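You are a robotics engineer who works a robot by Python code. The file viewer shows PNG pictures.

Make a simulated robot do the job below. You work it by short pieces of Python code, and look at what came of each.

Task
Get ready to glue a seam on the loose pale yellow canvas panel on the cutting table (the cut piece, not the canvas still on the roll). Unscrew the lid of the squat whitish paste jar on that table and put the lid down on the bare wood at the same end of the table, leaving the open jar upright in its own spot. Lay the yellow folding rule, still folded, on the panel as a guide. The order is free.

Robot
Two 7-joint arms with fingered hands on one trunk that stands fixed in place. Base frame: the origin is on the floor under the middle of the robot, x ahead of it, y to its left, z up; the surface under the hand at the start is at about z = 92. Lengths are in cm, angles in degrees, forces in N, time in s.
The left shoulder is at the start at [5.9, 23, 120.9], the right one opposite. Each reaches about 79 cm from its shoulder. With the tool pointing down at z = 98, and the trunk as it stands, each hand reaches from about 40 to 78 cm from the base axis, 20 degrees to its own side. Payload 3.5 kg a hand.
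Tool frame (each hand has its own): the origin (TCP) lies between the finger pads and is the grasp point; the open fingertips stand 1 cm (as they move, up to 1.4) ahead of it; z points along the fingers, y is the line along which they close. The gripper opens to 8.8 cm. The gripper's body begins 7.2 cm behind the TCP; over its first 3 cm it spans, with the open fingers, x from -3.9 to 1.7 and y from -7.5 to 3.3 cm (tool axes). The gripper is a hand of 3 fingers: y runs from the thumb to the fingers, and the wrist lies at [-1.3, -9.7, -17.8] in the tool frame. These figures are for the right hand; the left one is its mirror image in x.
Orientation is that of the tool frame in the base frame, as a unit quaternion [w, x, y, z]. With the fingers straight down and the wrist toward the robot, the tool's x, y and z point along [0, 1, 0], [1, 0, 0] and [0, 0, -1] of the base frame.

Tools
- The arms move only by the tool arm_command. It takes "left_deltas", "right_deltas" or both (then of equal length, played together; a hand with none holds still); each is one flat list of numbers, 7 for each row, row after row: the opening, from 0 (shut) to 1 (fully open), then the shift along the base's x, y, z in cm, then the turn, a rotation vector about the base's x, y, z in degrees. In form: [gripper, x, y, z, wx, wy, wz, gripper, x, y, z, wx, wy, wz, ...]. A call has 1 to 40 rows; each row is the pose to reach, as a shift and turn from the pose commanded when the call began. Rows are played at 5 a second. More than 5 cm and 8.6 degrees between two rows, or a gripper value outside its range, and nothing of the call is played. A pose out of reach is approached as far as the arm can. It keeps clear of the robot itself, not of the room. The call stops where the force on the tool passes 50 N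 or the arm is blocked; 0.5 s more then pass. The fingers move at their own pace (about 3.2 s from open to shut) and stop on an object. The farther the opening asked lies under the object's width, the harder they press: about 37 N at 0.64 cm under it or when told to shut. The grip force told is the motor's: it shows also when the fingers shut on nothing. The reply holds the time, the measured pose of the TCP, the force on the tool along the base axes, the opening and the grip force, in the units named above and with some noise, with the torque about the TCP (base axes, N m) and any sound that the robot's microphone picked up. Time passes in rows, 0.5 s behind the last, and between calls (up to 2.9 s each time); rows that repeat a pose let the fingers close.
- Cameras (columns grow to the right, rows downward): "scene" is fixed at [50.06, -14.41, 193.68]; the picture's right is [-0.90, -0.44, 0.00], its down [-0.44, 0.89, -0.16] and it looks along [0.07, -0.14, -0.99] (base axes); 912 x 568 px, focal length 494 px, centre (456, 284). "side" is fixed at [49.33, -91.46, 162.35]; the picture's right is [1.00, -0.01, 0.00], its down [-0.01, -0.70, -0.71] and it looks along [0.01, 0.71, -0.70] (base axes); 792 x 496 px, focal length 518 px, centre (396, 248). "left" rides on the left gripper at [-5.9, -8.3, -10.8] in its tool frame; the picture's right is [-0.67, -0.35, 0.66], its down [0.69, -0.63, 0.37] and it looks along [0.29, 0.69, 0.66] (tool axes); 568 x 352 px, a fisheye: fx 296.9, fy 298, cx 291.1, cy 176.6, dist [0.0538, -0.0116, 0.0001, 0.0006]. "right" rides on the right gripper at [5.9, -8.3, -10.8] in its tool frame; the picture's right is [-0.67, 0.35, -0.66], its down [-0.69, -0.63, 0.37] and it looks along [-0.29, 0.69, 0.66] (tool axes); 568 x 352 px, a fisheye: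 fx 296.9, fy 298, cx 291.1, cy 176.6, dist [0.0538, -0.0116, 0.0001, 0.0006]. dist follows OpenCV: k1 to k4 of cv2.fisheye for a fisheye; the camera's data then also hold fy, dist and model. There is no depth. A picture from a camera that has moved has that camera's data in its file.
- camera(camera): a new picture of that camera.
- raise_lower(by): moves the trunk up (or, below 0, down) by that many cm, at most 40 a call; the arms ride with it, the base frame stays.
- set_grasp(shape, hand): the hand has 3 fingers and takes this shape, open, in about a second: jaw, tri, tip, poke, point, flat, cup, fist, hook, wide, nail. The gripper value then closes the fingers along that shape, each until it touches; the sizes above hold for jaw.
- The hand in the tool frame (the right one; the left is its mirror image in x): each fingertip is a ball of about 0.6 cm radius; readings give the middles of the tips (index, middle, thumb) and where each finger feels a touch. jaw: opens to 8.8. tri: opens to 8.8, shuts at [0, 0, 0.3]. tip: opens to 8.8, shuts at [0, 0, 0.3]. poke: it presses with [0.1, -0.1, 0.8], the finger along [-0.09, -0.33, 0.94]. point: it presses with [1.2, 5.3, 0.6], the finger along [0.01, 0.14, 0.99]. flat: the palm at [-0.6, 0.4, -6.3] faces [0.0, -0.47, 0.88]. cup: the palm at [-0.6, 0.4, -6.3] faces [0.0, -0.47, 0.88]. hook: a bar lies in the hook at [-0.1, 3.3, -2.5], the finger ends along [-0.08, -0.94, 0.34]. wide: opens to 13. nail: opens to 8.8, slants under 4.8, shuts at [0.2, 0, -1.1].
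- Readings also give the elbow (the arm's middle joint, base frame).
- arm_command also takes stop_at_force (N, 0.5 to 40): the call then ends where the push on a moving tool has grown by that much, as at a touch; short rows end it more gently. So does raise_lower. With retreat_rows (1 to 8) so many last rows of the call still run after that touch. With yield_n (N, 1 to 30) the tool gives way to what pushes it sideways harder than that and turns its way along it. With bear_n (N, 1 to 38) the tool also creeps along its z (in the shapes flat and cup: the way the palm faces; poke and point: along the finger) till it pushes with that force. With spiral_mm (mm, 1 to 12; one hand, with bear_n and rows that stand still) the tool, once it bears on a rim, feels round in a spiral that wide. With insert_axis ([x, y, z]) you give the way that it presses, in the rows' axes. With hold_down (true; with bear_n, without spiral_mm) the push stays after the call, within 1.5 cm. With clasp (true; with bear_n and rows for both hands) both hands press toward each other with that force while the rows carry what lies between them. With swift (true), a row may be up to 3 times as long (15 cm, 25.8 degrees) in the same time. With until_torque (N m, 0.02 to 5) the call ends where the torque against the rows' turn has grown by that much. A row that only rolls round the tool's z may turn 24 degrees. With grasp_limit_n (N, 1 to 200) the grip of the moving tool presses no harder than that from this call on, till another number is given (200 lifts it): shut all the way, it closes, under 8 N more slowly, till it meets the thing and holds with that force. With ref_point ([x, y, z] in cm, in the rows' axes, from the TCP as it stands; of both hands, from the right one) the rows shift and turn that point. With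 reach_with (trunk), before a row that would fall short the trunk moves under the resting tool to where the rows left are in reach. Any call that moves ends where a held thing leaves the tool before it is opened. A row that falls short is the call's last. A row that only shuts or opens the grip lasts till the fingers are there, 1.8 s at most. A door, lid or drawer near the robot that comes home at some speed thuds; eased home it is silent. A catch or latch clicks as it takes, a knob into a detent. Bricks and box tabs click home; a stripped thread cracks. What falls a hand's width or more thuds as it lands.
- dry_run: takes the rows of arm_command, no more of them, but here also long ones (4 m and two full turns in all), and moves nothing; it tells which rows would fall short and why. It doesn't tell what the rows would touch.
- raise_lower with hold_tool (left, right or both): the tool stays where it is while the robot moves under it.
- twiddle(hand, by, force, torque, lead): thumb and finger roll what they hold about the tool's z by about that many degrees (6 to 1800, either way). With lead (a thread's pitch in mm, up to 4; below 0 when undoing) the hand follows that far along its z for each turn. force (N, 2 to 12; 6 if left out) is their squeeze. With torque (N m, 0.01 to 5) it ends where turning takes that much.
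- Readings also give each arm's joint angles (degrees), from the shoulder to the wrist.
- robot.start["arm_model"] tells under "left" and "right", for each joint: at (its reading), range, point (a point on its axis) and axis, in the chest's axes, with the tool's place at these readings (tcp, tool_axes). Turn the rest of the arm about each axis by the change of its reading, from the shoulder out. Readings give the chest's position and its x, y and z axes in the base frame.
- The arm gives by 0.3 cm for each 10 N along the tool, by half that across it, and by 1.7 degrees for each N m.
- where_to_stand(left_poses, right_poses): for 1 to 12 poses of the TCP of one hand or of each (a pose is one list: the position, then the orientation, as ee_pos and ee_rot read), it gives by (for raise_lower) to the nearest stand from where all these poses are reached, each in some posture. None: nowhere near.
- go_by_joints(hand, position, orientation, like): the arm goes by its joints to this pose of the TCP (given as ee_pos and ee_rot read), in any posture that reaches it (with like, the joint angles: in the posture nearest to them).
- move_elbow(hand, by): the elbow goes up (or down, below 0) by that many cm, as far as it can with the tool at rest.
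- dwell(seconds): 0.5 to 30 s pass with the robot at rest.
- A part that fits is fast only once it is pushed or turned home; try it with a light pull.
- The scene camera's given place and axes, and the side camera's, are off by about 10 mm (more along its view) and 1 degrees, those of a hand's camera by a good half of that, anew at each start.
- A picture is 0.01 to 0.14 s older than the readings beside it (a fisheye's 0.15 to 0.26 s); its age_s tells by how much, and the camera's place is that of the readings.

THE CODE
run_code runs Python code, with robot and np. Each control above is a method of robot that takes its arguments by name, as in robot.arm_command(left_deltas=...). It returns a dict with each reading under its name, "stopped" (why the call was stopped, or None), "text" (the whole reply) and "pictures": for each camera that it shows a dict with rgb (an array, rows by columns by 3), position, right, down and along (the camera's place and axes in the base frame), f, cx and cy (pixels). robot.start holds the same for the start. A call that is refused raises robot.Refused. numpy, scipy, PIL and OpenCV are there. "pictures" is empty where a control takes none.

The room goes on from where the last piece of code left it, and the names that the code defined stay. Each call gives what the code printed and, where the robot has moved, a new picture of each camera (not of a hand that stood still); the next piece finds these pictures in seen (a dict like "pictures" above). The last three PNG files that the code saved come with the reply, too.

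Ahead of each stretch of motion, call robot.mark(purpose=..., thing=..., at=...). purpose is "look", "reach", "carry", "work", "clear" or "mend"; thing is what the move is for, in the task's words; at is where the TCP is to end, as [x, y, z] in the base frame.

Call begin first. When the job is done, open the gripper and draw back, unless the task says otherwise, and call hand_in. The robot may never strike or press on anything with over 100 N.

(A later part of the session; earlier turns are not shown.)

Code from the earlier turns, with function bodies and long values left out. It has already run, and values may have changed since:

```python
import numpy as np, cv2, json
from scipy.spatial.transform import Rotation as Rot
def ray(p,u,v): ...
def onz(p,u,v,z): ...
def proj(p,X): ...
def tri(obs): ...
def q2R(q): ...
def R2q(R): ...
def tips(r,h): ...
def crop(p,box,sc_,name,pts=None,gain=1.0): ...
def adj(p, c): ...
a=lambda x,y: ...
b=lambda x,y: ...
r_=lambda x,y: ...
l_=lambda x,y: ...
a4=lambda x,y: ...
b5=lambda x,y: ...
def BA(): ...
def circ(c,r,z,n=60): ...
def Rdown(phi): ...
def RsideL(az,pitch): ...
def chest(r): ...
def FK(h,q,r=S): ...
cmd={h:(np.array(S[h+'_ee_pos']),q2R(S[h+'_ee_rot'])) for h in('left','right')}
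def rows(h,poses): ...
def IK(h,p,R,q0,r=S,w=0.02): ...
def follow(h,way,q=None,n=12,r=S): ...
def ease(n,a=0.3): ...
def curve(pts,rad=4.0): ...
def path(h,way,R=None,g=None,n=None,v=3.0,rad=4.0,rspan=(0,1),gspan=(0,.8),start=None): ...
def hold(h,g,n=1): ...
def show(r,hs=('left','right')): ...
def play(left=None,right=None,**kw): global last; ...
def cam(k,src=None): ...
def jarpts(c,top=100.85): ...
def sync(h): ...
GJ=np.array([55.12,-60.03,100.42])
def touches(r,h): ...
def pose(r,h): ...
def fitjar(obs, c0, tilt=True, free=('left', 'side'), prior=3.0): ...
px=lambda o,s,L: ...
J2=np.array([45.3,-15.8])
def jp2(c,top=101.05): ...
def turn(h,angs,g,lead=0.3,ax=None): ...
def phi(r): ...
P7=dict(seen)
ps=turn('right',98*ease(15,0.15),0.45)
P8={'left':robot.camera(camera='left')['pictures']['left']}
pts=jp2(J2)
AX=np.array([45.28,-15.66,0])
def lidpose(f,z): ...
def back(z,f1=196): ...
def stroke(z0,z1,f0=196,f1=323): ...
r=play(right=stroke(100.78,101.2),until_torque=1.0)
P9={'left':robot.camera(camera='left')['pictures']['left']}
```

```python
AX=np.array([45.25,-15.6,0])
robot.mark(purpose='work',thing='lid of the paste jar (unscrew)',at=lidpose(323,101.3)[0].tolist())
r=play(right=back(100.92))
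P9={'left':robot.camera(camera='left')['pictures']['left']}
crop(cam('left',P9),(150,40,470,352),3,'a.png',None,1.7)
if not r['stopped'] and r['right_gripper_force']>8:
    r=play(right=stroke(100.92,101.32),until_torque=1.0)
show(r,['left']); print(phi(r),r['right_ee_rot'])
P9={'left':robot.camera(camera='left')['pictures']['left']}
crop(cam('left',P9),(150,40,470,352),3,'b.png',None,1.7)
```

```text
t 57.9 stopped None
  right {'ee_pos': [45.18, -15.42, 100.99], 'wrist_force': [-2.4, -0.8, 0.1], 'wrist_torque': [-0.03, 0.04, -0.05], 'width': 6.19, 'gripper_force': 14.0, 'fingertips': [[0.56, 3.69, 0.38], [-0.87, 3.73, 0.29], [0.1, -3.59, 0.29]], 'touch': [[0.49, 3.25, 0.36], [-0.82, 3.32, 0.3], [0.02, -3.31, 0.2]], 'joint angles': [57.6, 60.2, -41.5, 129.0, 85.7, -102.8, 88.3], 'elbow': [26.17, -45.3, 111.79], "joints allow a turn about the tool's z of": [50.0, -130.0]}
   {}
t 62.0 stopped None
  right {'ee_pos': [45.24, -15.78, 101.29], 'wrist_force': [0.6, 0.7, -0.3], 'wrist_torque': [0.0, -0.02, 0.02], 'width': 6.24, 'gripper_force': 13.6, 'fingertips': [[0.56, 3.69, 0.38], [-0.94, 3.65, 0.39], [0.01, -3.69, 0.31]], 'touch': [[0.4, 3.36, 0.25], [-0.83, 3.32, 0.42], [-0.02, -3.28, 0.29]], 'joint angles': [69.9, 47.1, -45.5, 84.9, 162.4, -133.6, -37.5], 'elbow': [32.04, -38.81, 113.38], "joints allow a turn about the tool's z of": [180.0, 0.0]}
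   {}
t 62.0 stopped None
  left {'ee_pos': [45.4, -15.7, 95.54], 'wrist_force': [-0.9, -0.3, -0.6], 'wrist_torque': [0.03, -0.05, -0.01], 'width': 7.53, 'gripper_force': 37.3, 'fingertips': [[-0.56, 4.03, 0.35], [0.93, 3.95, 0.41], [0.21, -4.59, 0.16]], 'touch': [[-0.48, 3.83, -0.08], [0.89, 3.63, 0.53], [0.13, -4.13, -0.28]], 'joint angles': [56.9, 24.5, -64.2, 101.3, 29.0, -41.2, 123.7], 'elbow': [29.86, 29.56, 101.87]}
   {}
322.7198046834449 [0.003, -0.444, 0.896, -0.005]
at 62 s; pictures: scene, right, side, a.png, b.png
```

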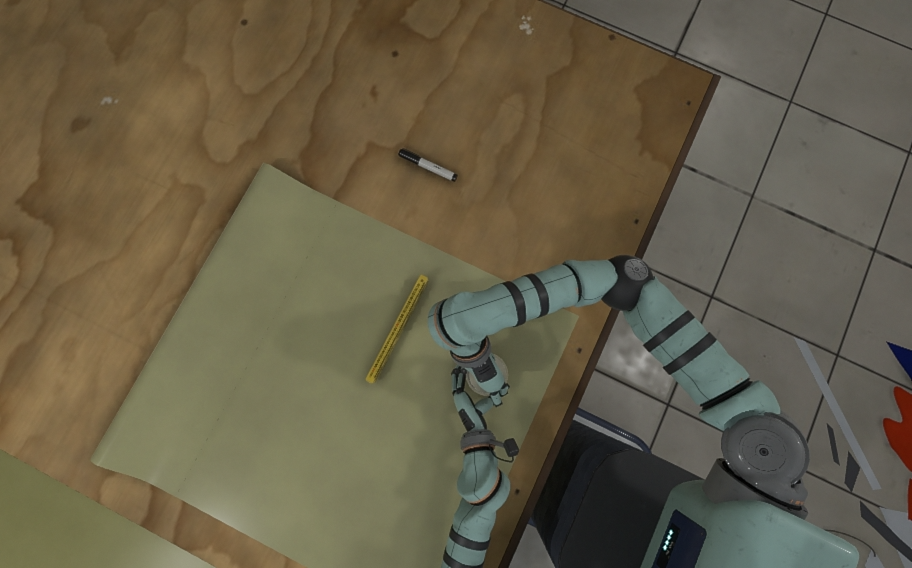

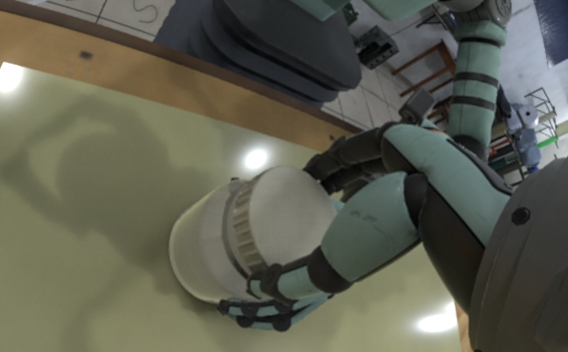

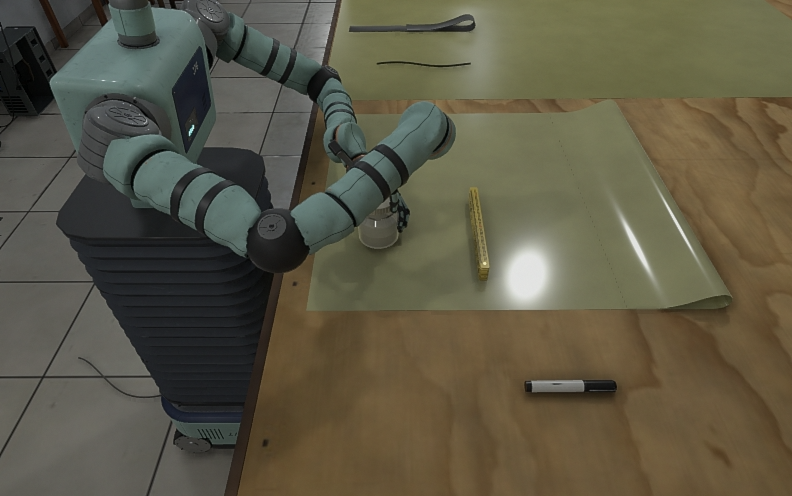

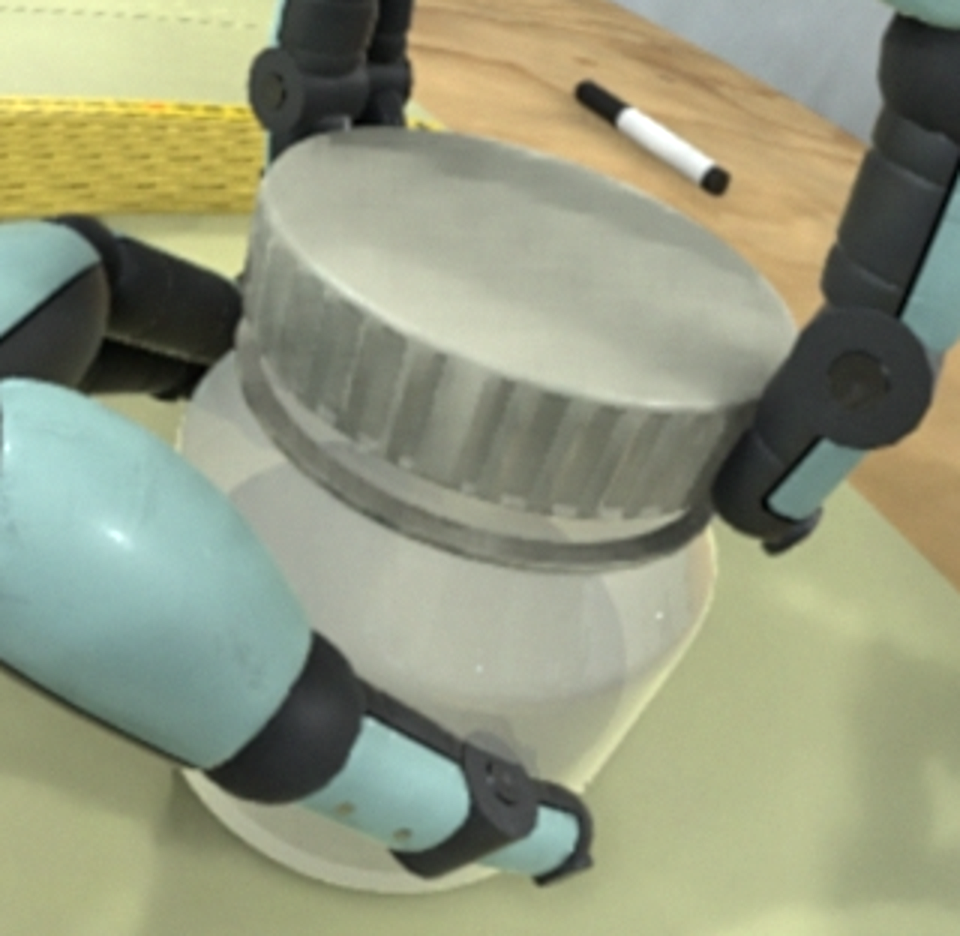

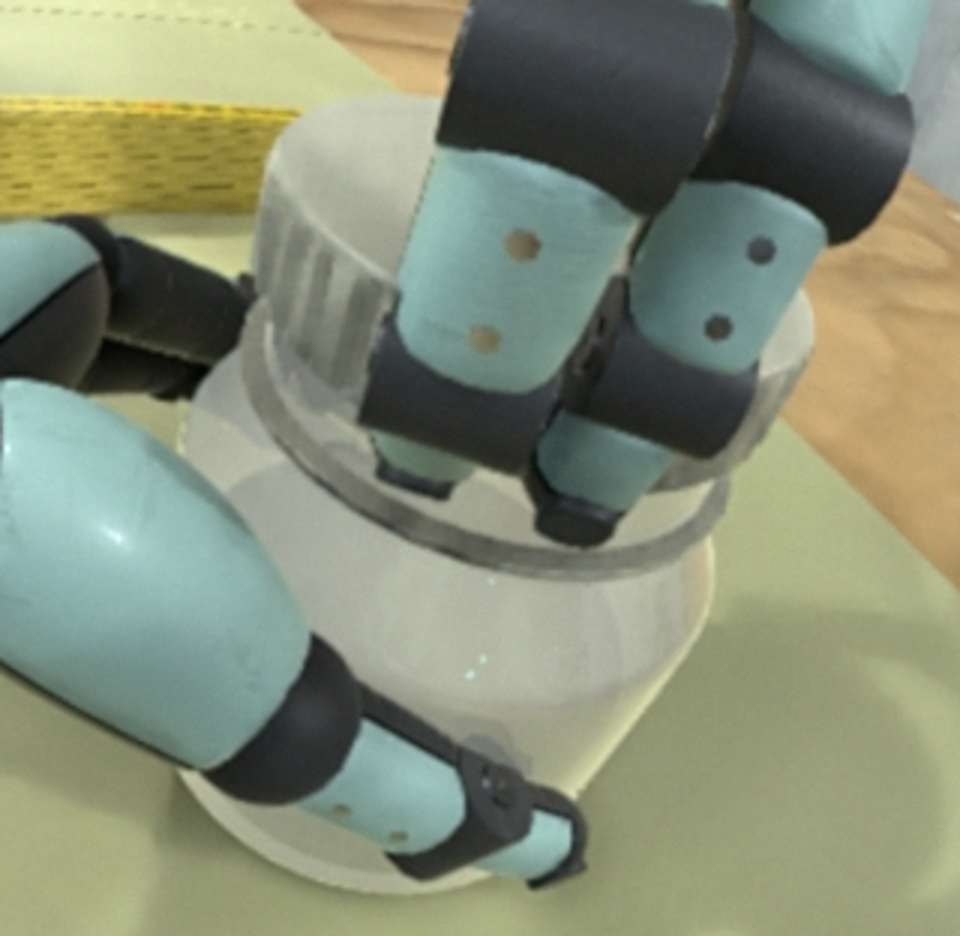

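```python
LD=np.array([43,-54,93.2]); p,R_=cmd['right']
print(robot.dry_run(right_deltas=rows('right',[(.5,p+[0,0,2],R_),(.5,p+[0,0,5],R_),(.5,LD+[0,0,9],Rdown(230)),(.5,LD,Rdown(230))]))['text'])
robot.mark(purpose='carry',thing='lid of the paste jar',at=LD.tolist())
r=play(right=[(.5,p+[0,0,d],R_) for d in(.3,.7,1.2,1.7,2.2)],stop_at_force=6)
P10={'left':robot.camera(camera='left')['pictures']['left']}
crop(cam('left',P10),(150,0,470,352),3,'a.png',None,1.7)
if not r['stopped']:
    r=play(right=path('right',[p+[0,-1,5],LD+[0,2,9],LD+[0,0,1.0]],Rdown(230),rad=6,rspan=(.05,.88)))
```

```text
right hand would fall short: row 1, 2, 3 (row 1: joint 5 at its end (1 is at the shoulder); short by 1.0 cm and 0.0 degrees; another posture of the arm reaches the last pose; with reach_with the robot looks for a place from which the rows are in reach)
right fingertips at the last pose, as now bent (base frame): [[45.1, -50.9, 92.7], [46.1, -51.8, 92.7], [40.7, -56.9, 92.9]]
t 63.3 stopped None
  right {'ee_pos': [45.29, -15.75, 102.6], 'wrist_force': [-0.1, -0.2, -0.2], 'wrist_torque': [-0.01, 0.01, -0.01], 'width': 6.24, 'gripper_force': 14.2, 'fingertips': [[0.56, 3.69, 0.38], [-0.94, 3.65, 0.39], [0.01, -3.69, 0.31]], 'touch': [[0.41, 3.4, 0.32], [-0.86, 3.3, 0.47], [0.03, -3.31, 0.27]], 'joint angles': [73.8, 49.5, -49.9, 85.0, 164.2, -130.1, -40.3], 'elbow': [31.99, -38.82, 115.04], 'hand out of reach, approached as far as the arm can': 'row 4 (row 4: joint 5 at its end (1 is at the shoulder); short by 0.5 cm and 0.0 degrees)', "joints allow a turn about the tool's z of": [180.0, 0.0]}
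   {}
t 64.1 stopped None
  right {'ee_pos': [45.35, -15.84, 102.71], 'wrist_force': [-0.1, 0.3, 0.1], 'wrist_torque': [0.01, -0.06, 0.0], 'width': 6.24, 'gripper_force': 14.2, 'fingertips': [[0.56, 3.69, 0.38], [-0.94, 3.65, 0.39], [0.01, -3.69, 0.31]], 'touch': [[0.37, 3.38, 0.38], [-0.85, 3.22, 0.4], [-0.06, -3.23, 0.25]], 'joint angles': [77.2, 52.4, -56.2, 85.6, 163.8, -123.3, -46.4], 'elbow': [31.95, -39.2, 117.17], 'hand out of reach, approached as far as the arm can': 'row 2 (row 2: joint 5 at its end (1 is at the shoulder); short by 0.6 cm and 0.0 degrees)', "joints allow a turn about the tool's z of": [180.0, 0.0]}
   {}
at 64 s; pictures: scene, right, side, a.png
```

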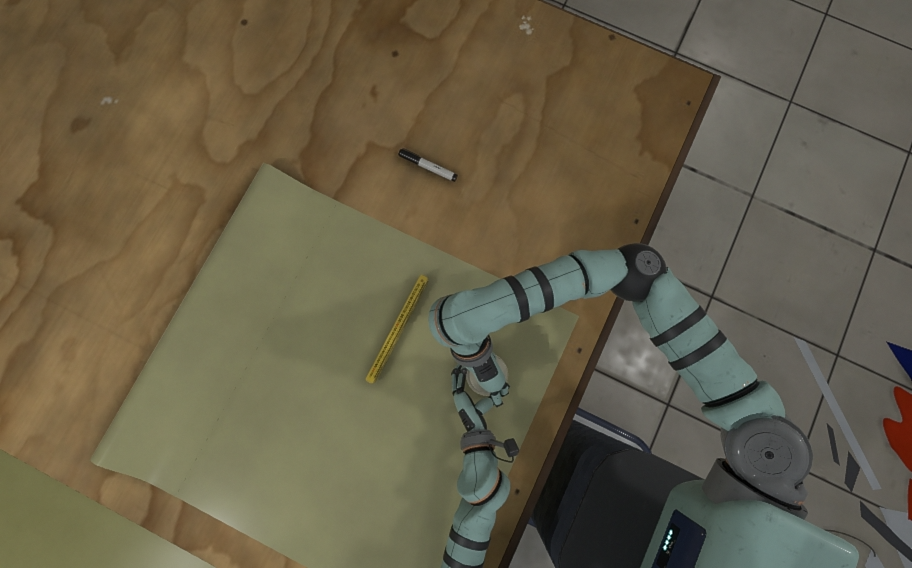

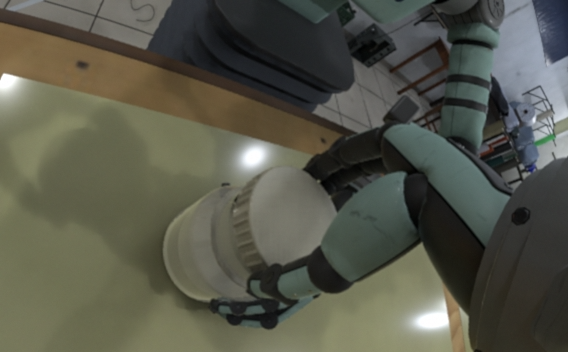

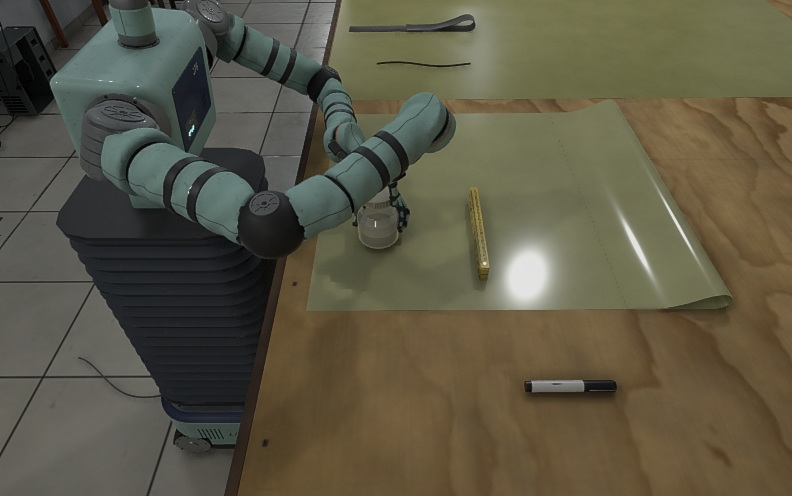

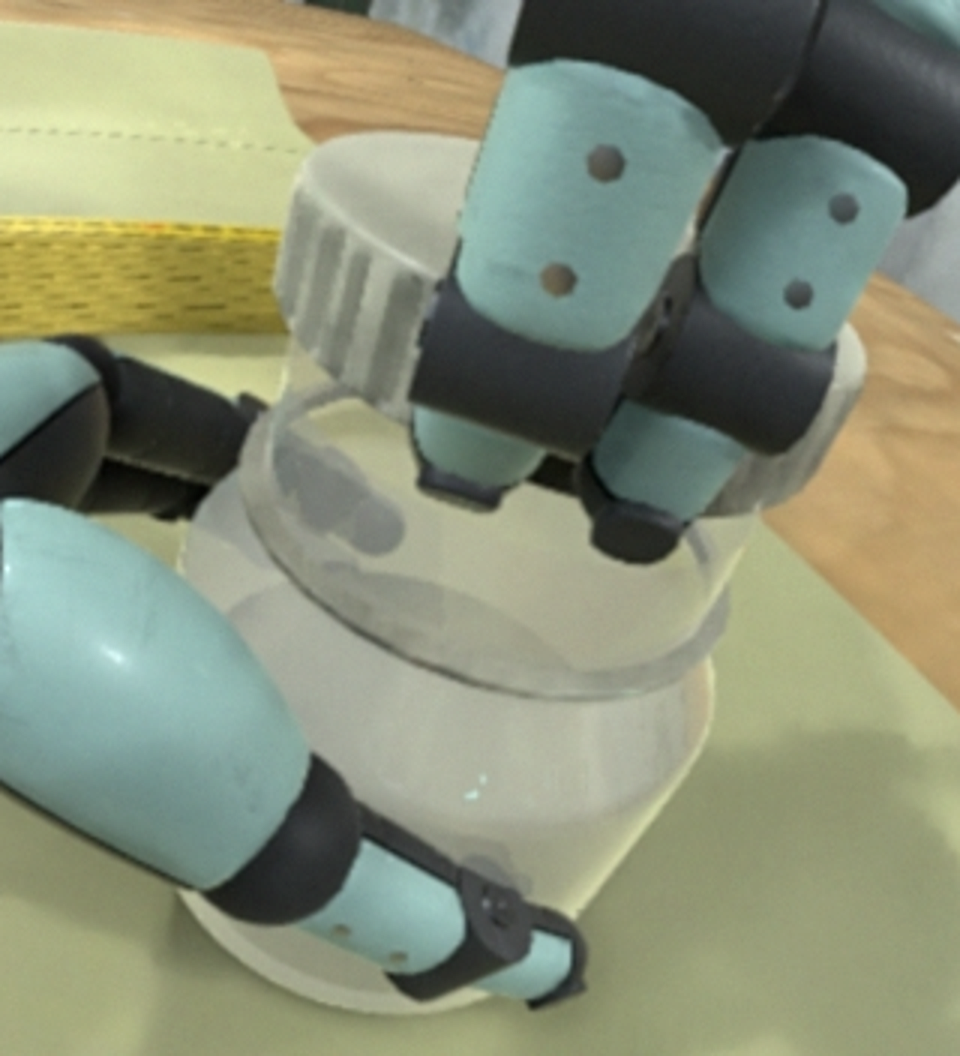

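```python
sync('right'); p,R_=cmd['right']
base=path('right',[p+[0,0,3.5],LD+[0,2,8],LD+[0,0,1.0]],Rdown(230),rad=5,n=26)
ang=np.minimum(93,np.cumsum([4,6,7,7,7,7,7,7,7,6,6,5,5,4,3,2,2,1]+[0]*8))
ps=[(g,pp,Rdown(323-a_)) for (g,pp,_),a_ in zip(base,ang)]
print([ (pp-p).round(1).tolist() for _,pp,_ in ps[:7]])
d=robot.dry_run(right_deltas=rows('right',ps))['text']; print(d)
if d.startswith('every row'):
    robot.mark(purpose='carry',thing='lid of the paste jar',at=LD.tolist())
    r=play(right=ps); print(r['right_ee_rot'])
```

```text
[[0.0, 0.0, 0.2], [0.0, 0.0, 0.6], [-0.0, -0.0, 1.4], [-0.0, -0.6, 2.4], [-0.1, -1.9, 2.9], [-0.2, -3.6, 2.9], [-0.4, -5.6, 2.7]]
every row is in reach
right fingertips at the last pose, as now bent (base frame): [[44.9, -50.9, 93.8], [46.0, -51.8, 93.8], [40.5, -56.9, 93.9]]
t 69.5 stopped None
  right {'ee_pos': [42.94, -53.99, 94.21], 'wrist_force': [0.3, 0.1, 0.2], 'wrist_torque': [-0.01, 0.01, -0.01], 'width': 6.24, 'gripper_force': 14.5, 'fingertips': [[0.56, 3.69, 0.38], [-0.94, 3.65, 0.39], [0.01, -3.69, 0.31]], 'touch': [[0.4, 3.42, 0.3], [-0.78, 3.34, 0.4], [-0.02, -3.3, 0.28]], 'joint angles': [33.5, 96.4, -48.2, 74.3, 161.2, -69.2, -60.7], 'elbow': [11.43, -53.3, 121.01], "joints allow a turn about the tool's z of": [40.0, -60.0]}
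   {}
[-0.001, 0.34, 0.94, -0.001]
at 70 s; pictures: scene, right, side
```

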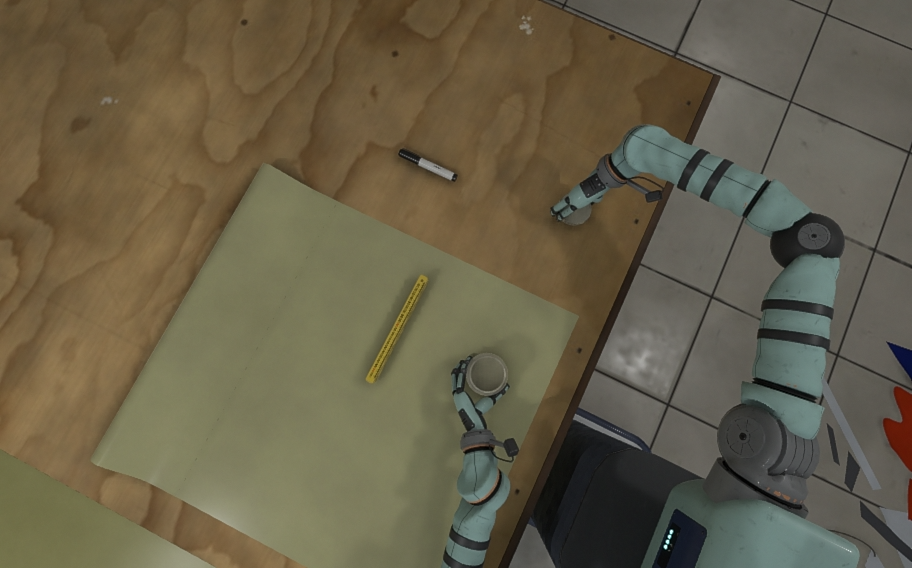

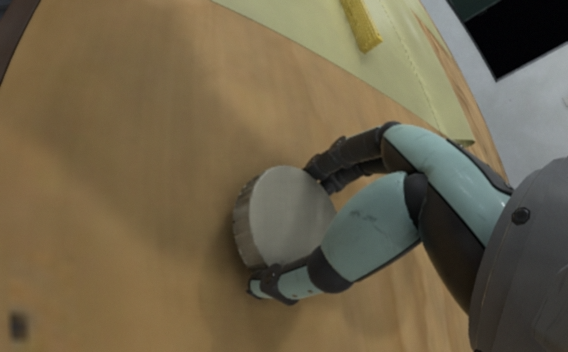

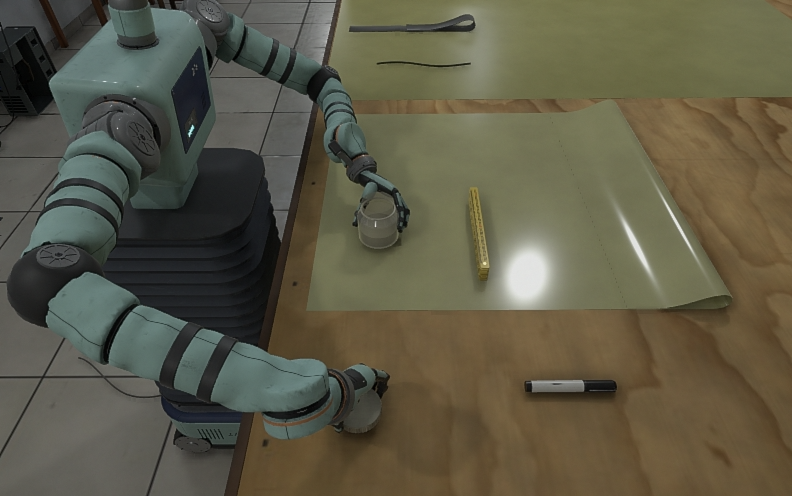

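```python
r=play(right=[(0.5,LD+[0,0,z],Rdown(230)) for z in (0.75,0.5,0.3,0.15,0,-.1,-.2,-.3,-.4,-.5)],stop_at_force=2.5)
P10={'left':robot.camera(camera='left')['pictures']['left'],'scene':robot.camera(camera='scene')['pictures']['scene'],'side':robot.camera(camera='side')['pictures']['side']}
J3=np.array([45.3,-15.7])
pts=np.vstack([circ(J3,3.1,100.85),circ(J3,3.3,99.45),circ(J3,3.97,92.55)])[::2]
crop(cam('left',P10),(150,40,470,352),4,'a.png',pts,1.7)
crop(cam('scene',P10),(440,340,530,420),10,'b.png',pts,1.6)
crop(cam('side',P10),(340,170,430,260),10,'c.png',pts,1.6)
```

```text
t 72.1 stopped stopped in row 10 (right hand): the force on the tool changed by as much as was asked; the commanded pose now lies on the row's line, as far along as the tool got
  right {'ee_pos': [43.08, -54.12, 92.98], 'wrist_force': [-0.6, 0.3, 0.9], 'wrist_torque': [0.0, -0.02, -0.02], 'width': 5.92, 'gripper_force': 13.9, 'fingertips': [[0.56, 3.69, 0.38], [-0.93, 3.73, 0.27], [-0.04, -3.53, 0.19]], 'touch': [[0.4, 3.44, 0.32], [-0.89, 3.39, 0.46], [-0.11, -3.32, 0.18]], 'joint angles': [22.6, 91.2, -31.5, 73.2, 153.4, -72.4, -55.9], 'elbow': [10.76, -53.56, 118.27], "joints allow a turn about the tool's z of": [40.0, -60.0]}
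   {'stopped in row 10 (right hand)': "the force on the tool changed by as much as was asked; the commanded pose now lies on the row's line, as far along as the tool got"}
at 72 s; pictures: scene, right, side, a.png, b.png, c.png
```

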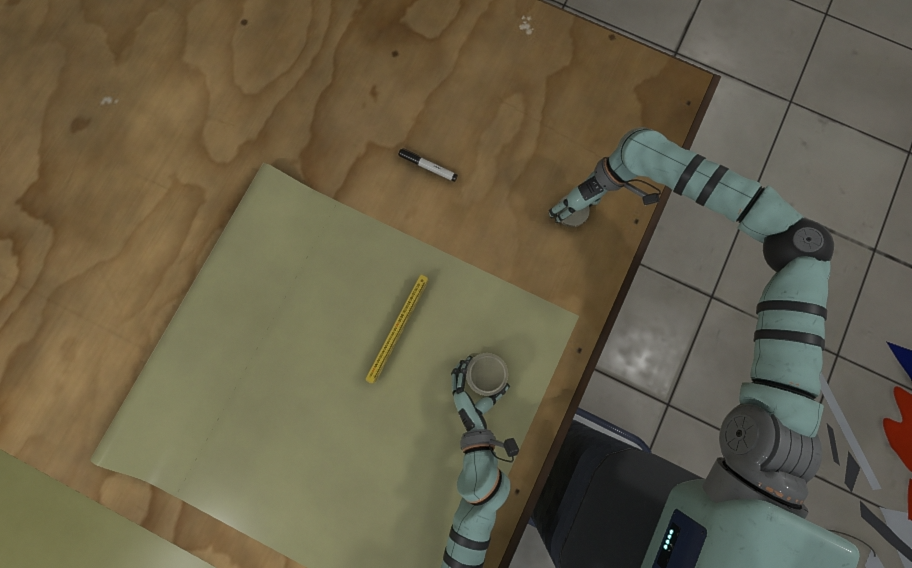

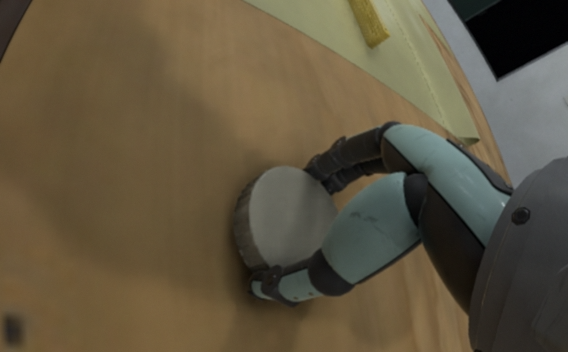

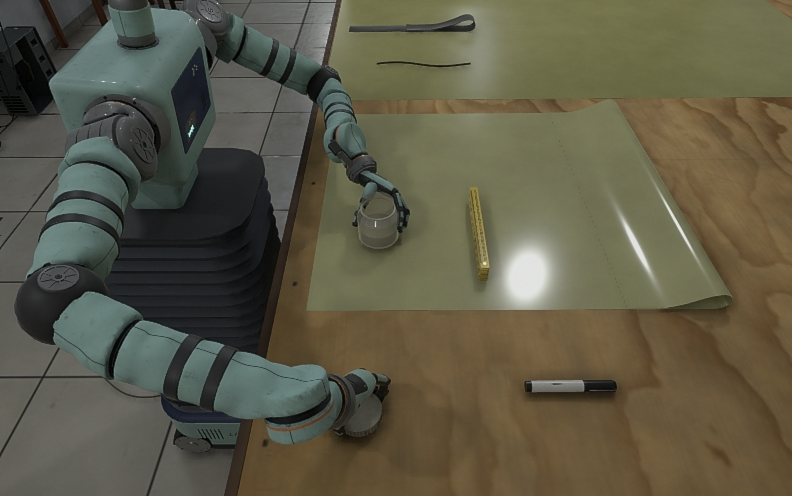

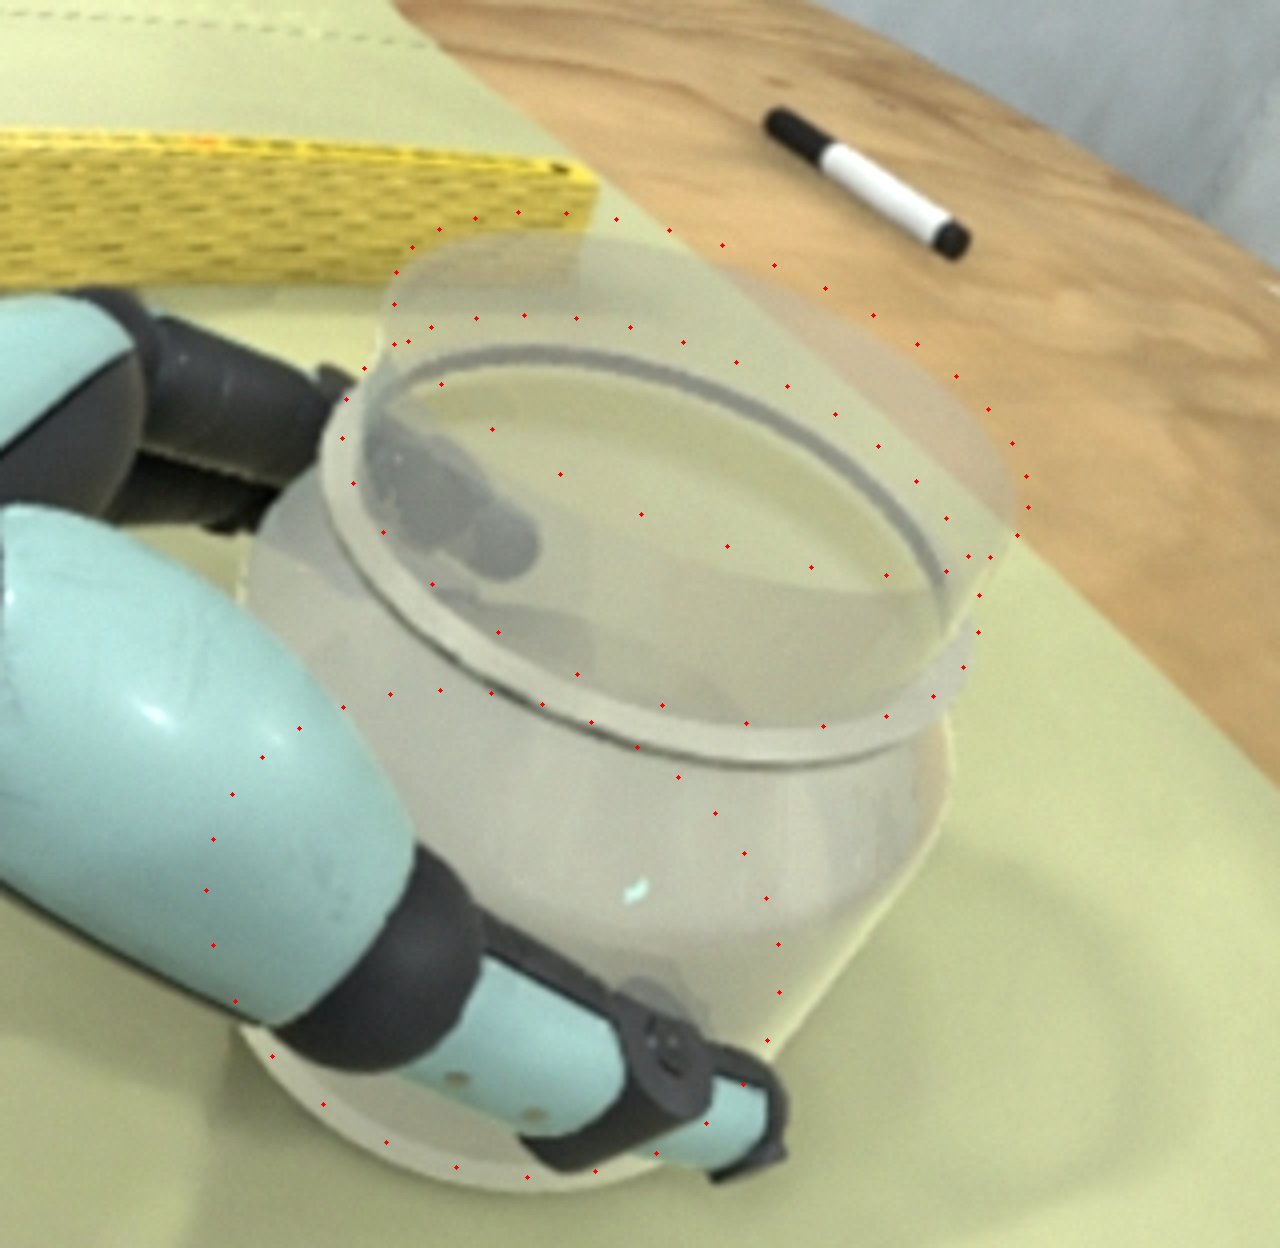

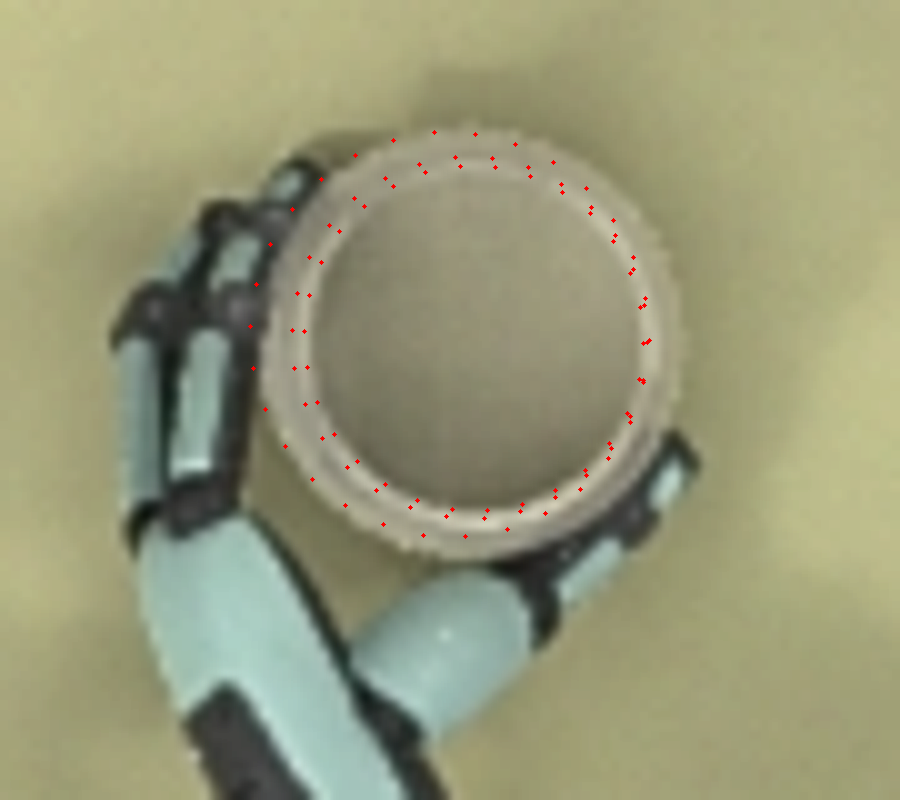

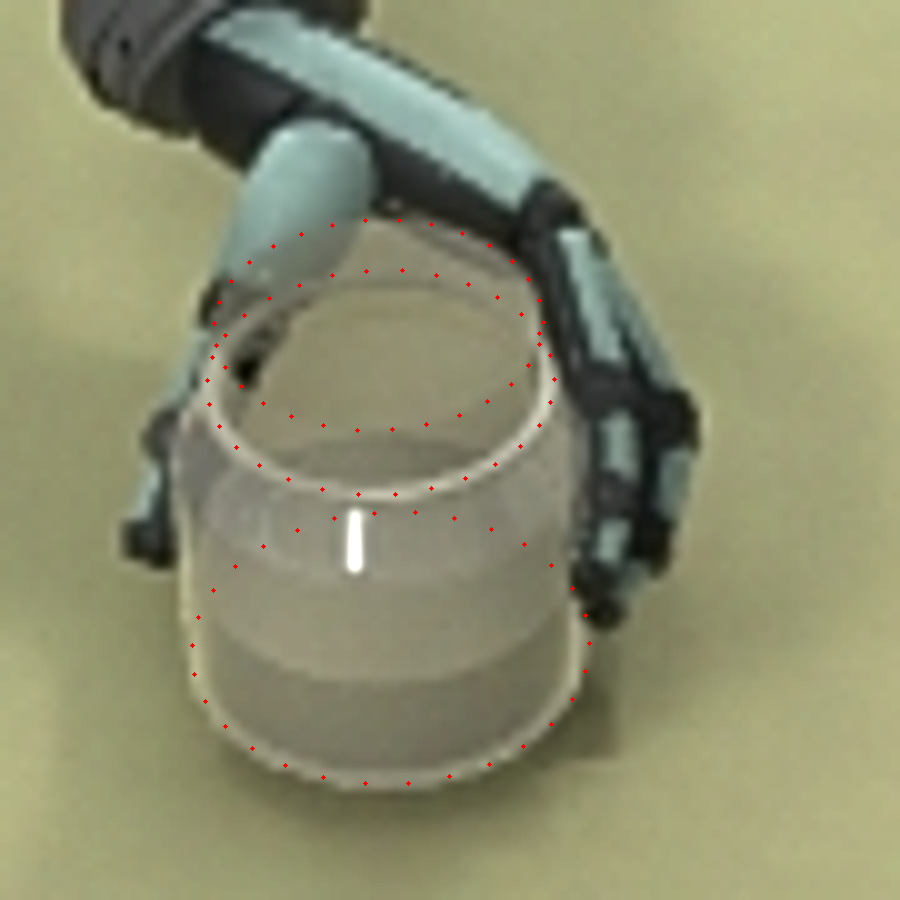

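```python
p,R_=cmd['right']
up=[(0.93,p+[0,0,.05],R_),(0.95,p+[0,0,.7],R_),(0.95,p+[0,0,2.2],R_)]
AX=np.array([45.25,-15.66,0]); GN,RN=lidpose(197,100.3)
go=path('right',[p+[0,3,12],GN+[0,0,6],GN+[0,0,2.2]],RN,rad=6,start=up[-1])
d=robot.dry_run(right_deltas=rows('right',up+go+[(.95,GN,RN),(.95,GN+[0,0,4],RN),(.95,GJ+[0,0,4],Rdown(180)),(.95,GJ-[0,0,.5],Rdown(180))]))['text']; print(d,len(go))
if d.startswith('every row'):
    robot.mark(purpose='clear',thing='lid of the paste jar',at=up[-1][1].tolist())
    r=play(right=up)
    robot.mark(purpose='reach',thing='open paste jar',at=GN.tolist())
    r=play(right=go)
    P11={'right':robot.camera(camera='right')['pictures']['right']}
    pts=np.vstack([circ(AX,3.05,100.8),circ(AX,3.3,99.4),circ(AX,3.97,92.55)])[::2]
    crop(cam('right',P11),(130,130,370,330),5,'a.png',pts,1.6)
```

```text
every row is in reach
right fingertips at the last pose, as now bent (base frame): [[58.7, -59.5, 99.5], [58.7, -61.0, 99.6], [51.4, -59.9, 99.7]] 23
t 74.1 stopped None
  right {'ee_pos': [43.01, -54.09, 95.18], 'wrist_force': [-0.2, -0.5, 0.7], 'wrist_torque': [0.01, -0.02, 0.01], 'width': 8.37, 'gripper_force': 0.1, 'fingertips': [[0.51, 4.8, 0.29], [-0.89, 4.79, 0.25], [-0.01, -4.8, 0.23]], 'joint angles': [22.8, 93.6, -30.5, 74.2, 155.0, -74.1, -54.0], 'elbow': [10.73, -53.93, 119.42], "joints allow a turn about the tool's z of": [40.0, -50.0]}
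   {}
t 79.2 stopped None
  right {'ee_pos': [45.05, -15.41, 102.43], 'wrist_force': [-0.2, -0.6, 0.0], 'wrist_torque': [-0.04, 0.01, -0.01], 'width': 8.37, 'gripper_force': 0.1, 'fingertips': [[0.51, 4.8, 0.29], [-0.89, 4.79, 0.25], [-0.01, -4.8, 0.23]], 'joint angles': [66.1, 66.2, -49.6, 129.8, 86.9, -94.8, 88.0], 'elbow': [25.91, -46.09, 116.36], "joints allow a turn about the tool's z of": [60.0, -120.0]}
   {}
at 79 s; pictures: scene, right, side, a.png
```

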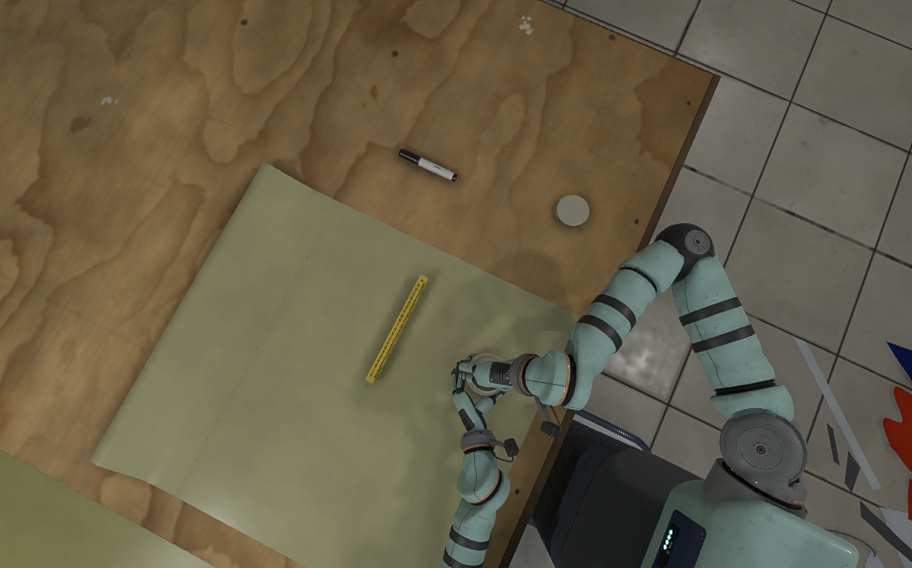

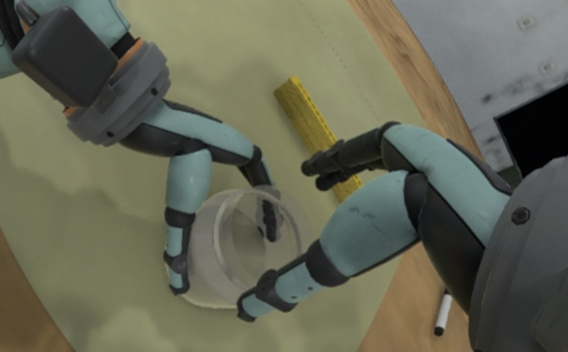

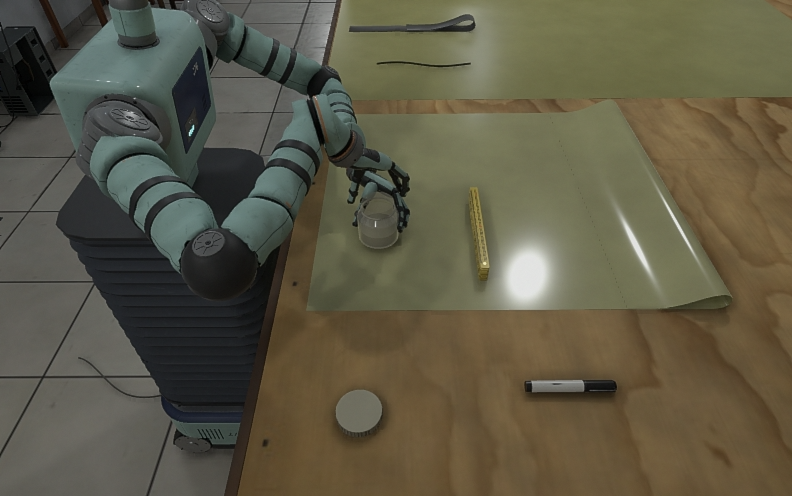

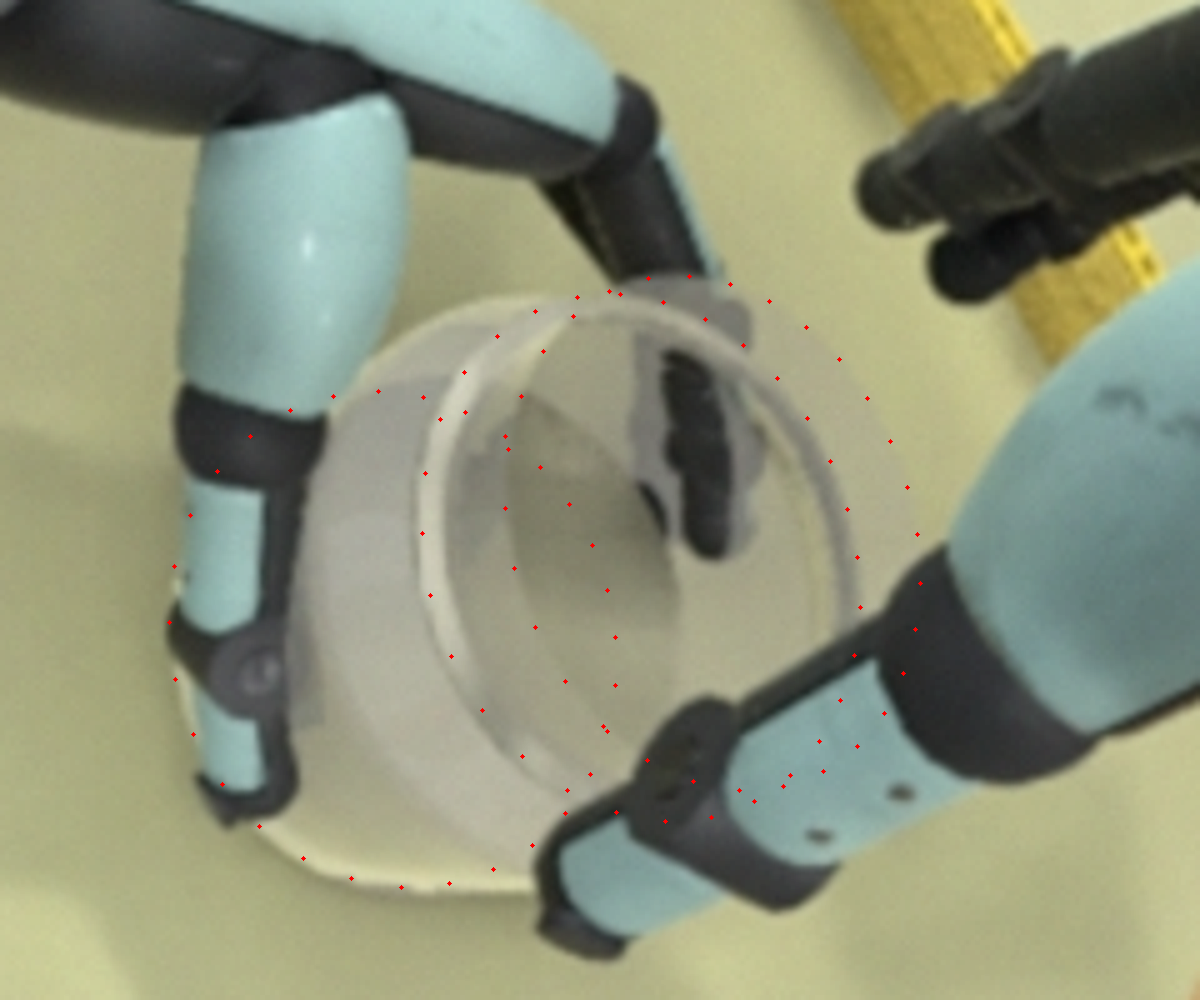

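```python
GN2=GN+[0.08,-0.05,0.05]
robot.mark(purpose='reach',thing='open paste jar',at=GN2.tolist())
r=play(right=path('right',[GN2],RN,g=0.86,n=4)+[(0.45,GN2,RN)],grasp_limit_n=16)
show(r,['left']); print(touches(r,'right'))
P12={'left':robot.camera(camera='left')['pictures']['left'],'right':robot.camera(camera='right')['pictures']['right']}; r12=r
crop(cam('left',P12),(150,0,470,352),3,'a.png',None,1.7)
crop(cam('right',P12),(130,130,370,330),5,'b.png',pts,1.6)
```

```text
t 81.9 stopped None
  right {'ee_pos': [45.01, -15.43, 100.35], 'wrist_force': [-2.0, -1.0, -0.7], 'wrist_torque': [-0.02, 0.04, 0.01], 'width': 6.43, 'gripper_force': 16.1, 'fingertips': [[0.55, 3.45, 0.63], [-0.86, 3.28, 0.29], [0.17, -3.39, 0.37]], 'touch': [[0.38, 3.13, 0.19], [-0.86, 3.07, 0.26], [0.01, -3.01, 0.31]], 'joint angles': [63.3, 65.3, -50.7, 129.7, 82.6, -93.3, 88.0], 'elbow': [25.91, -46.06, 115.08], "joints allow a turn about the tool's z of": [50.0, -130.0]}
   {}
t 81.9 stopped None
  left {'ee_pos': [45.43, -15.68, 95.53], 'wrist_force': [2.0, -0.1, 0.0], 'wrist_torque': [0.02, -0.01, -0.04], 'width': 7.52, 'gripper_force': 37.2, 'fingertips': [[-0.56, 4.03, 0.35], [0.93, 3.95, 0.41], [0.21, -4.59, 0.16]], 'touch': [[-0.54, 3.88, -0.09], [0.92, 3.71, 0.52], [0.09, -4.2, -0.29]], 'joint angles': [57.0, 24.6, -64.2, 101.3, 29.3, -41.1, 123.6], 'elbow': [30.5, 29.29, 101.61]}
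   {}
[[ 47.89891956 -14.16858713 100.14904885]
 [ 48.19704206 -15.3738899  100.08220421]
 [ 42.12294611 -16.28498697 100.04963837]]
at 82 s; pictures: scene, right, side, a.png, b.png
```

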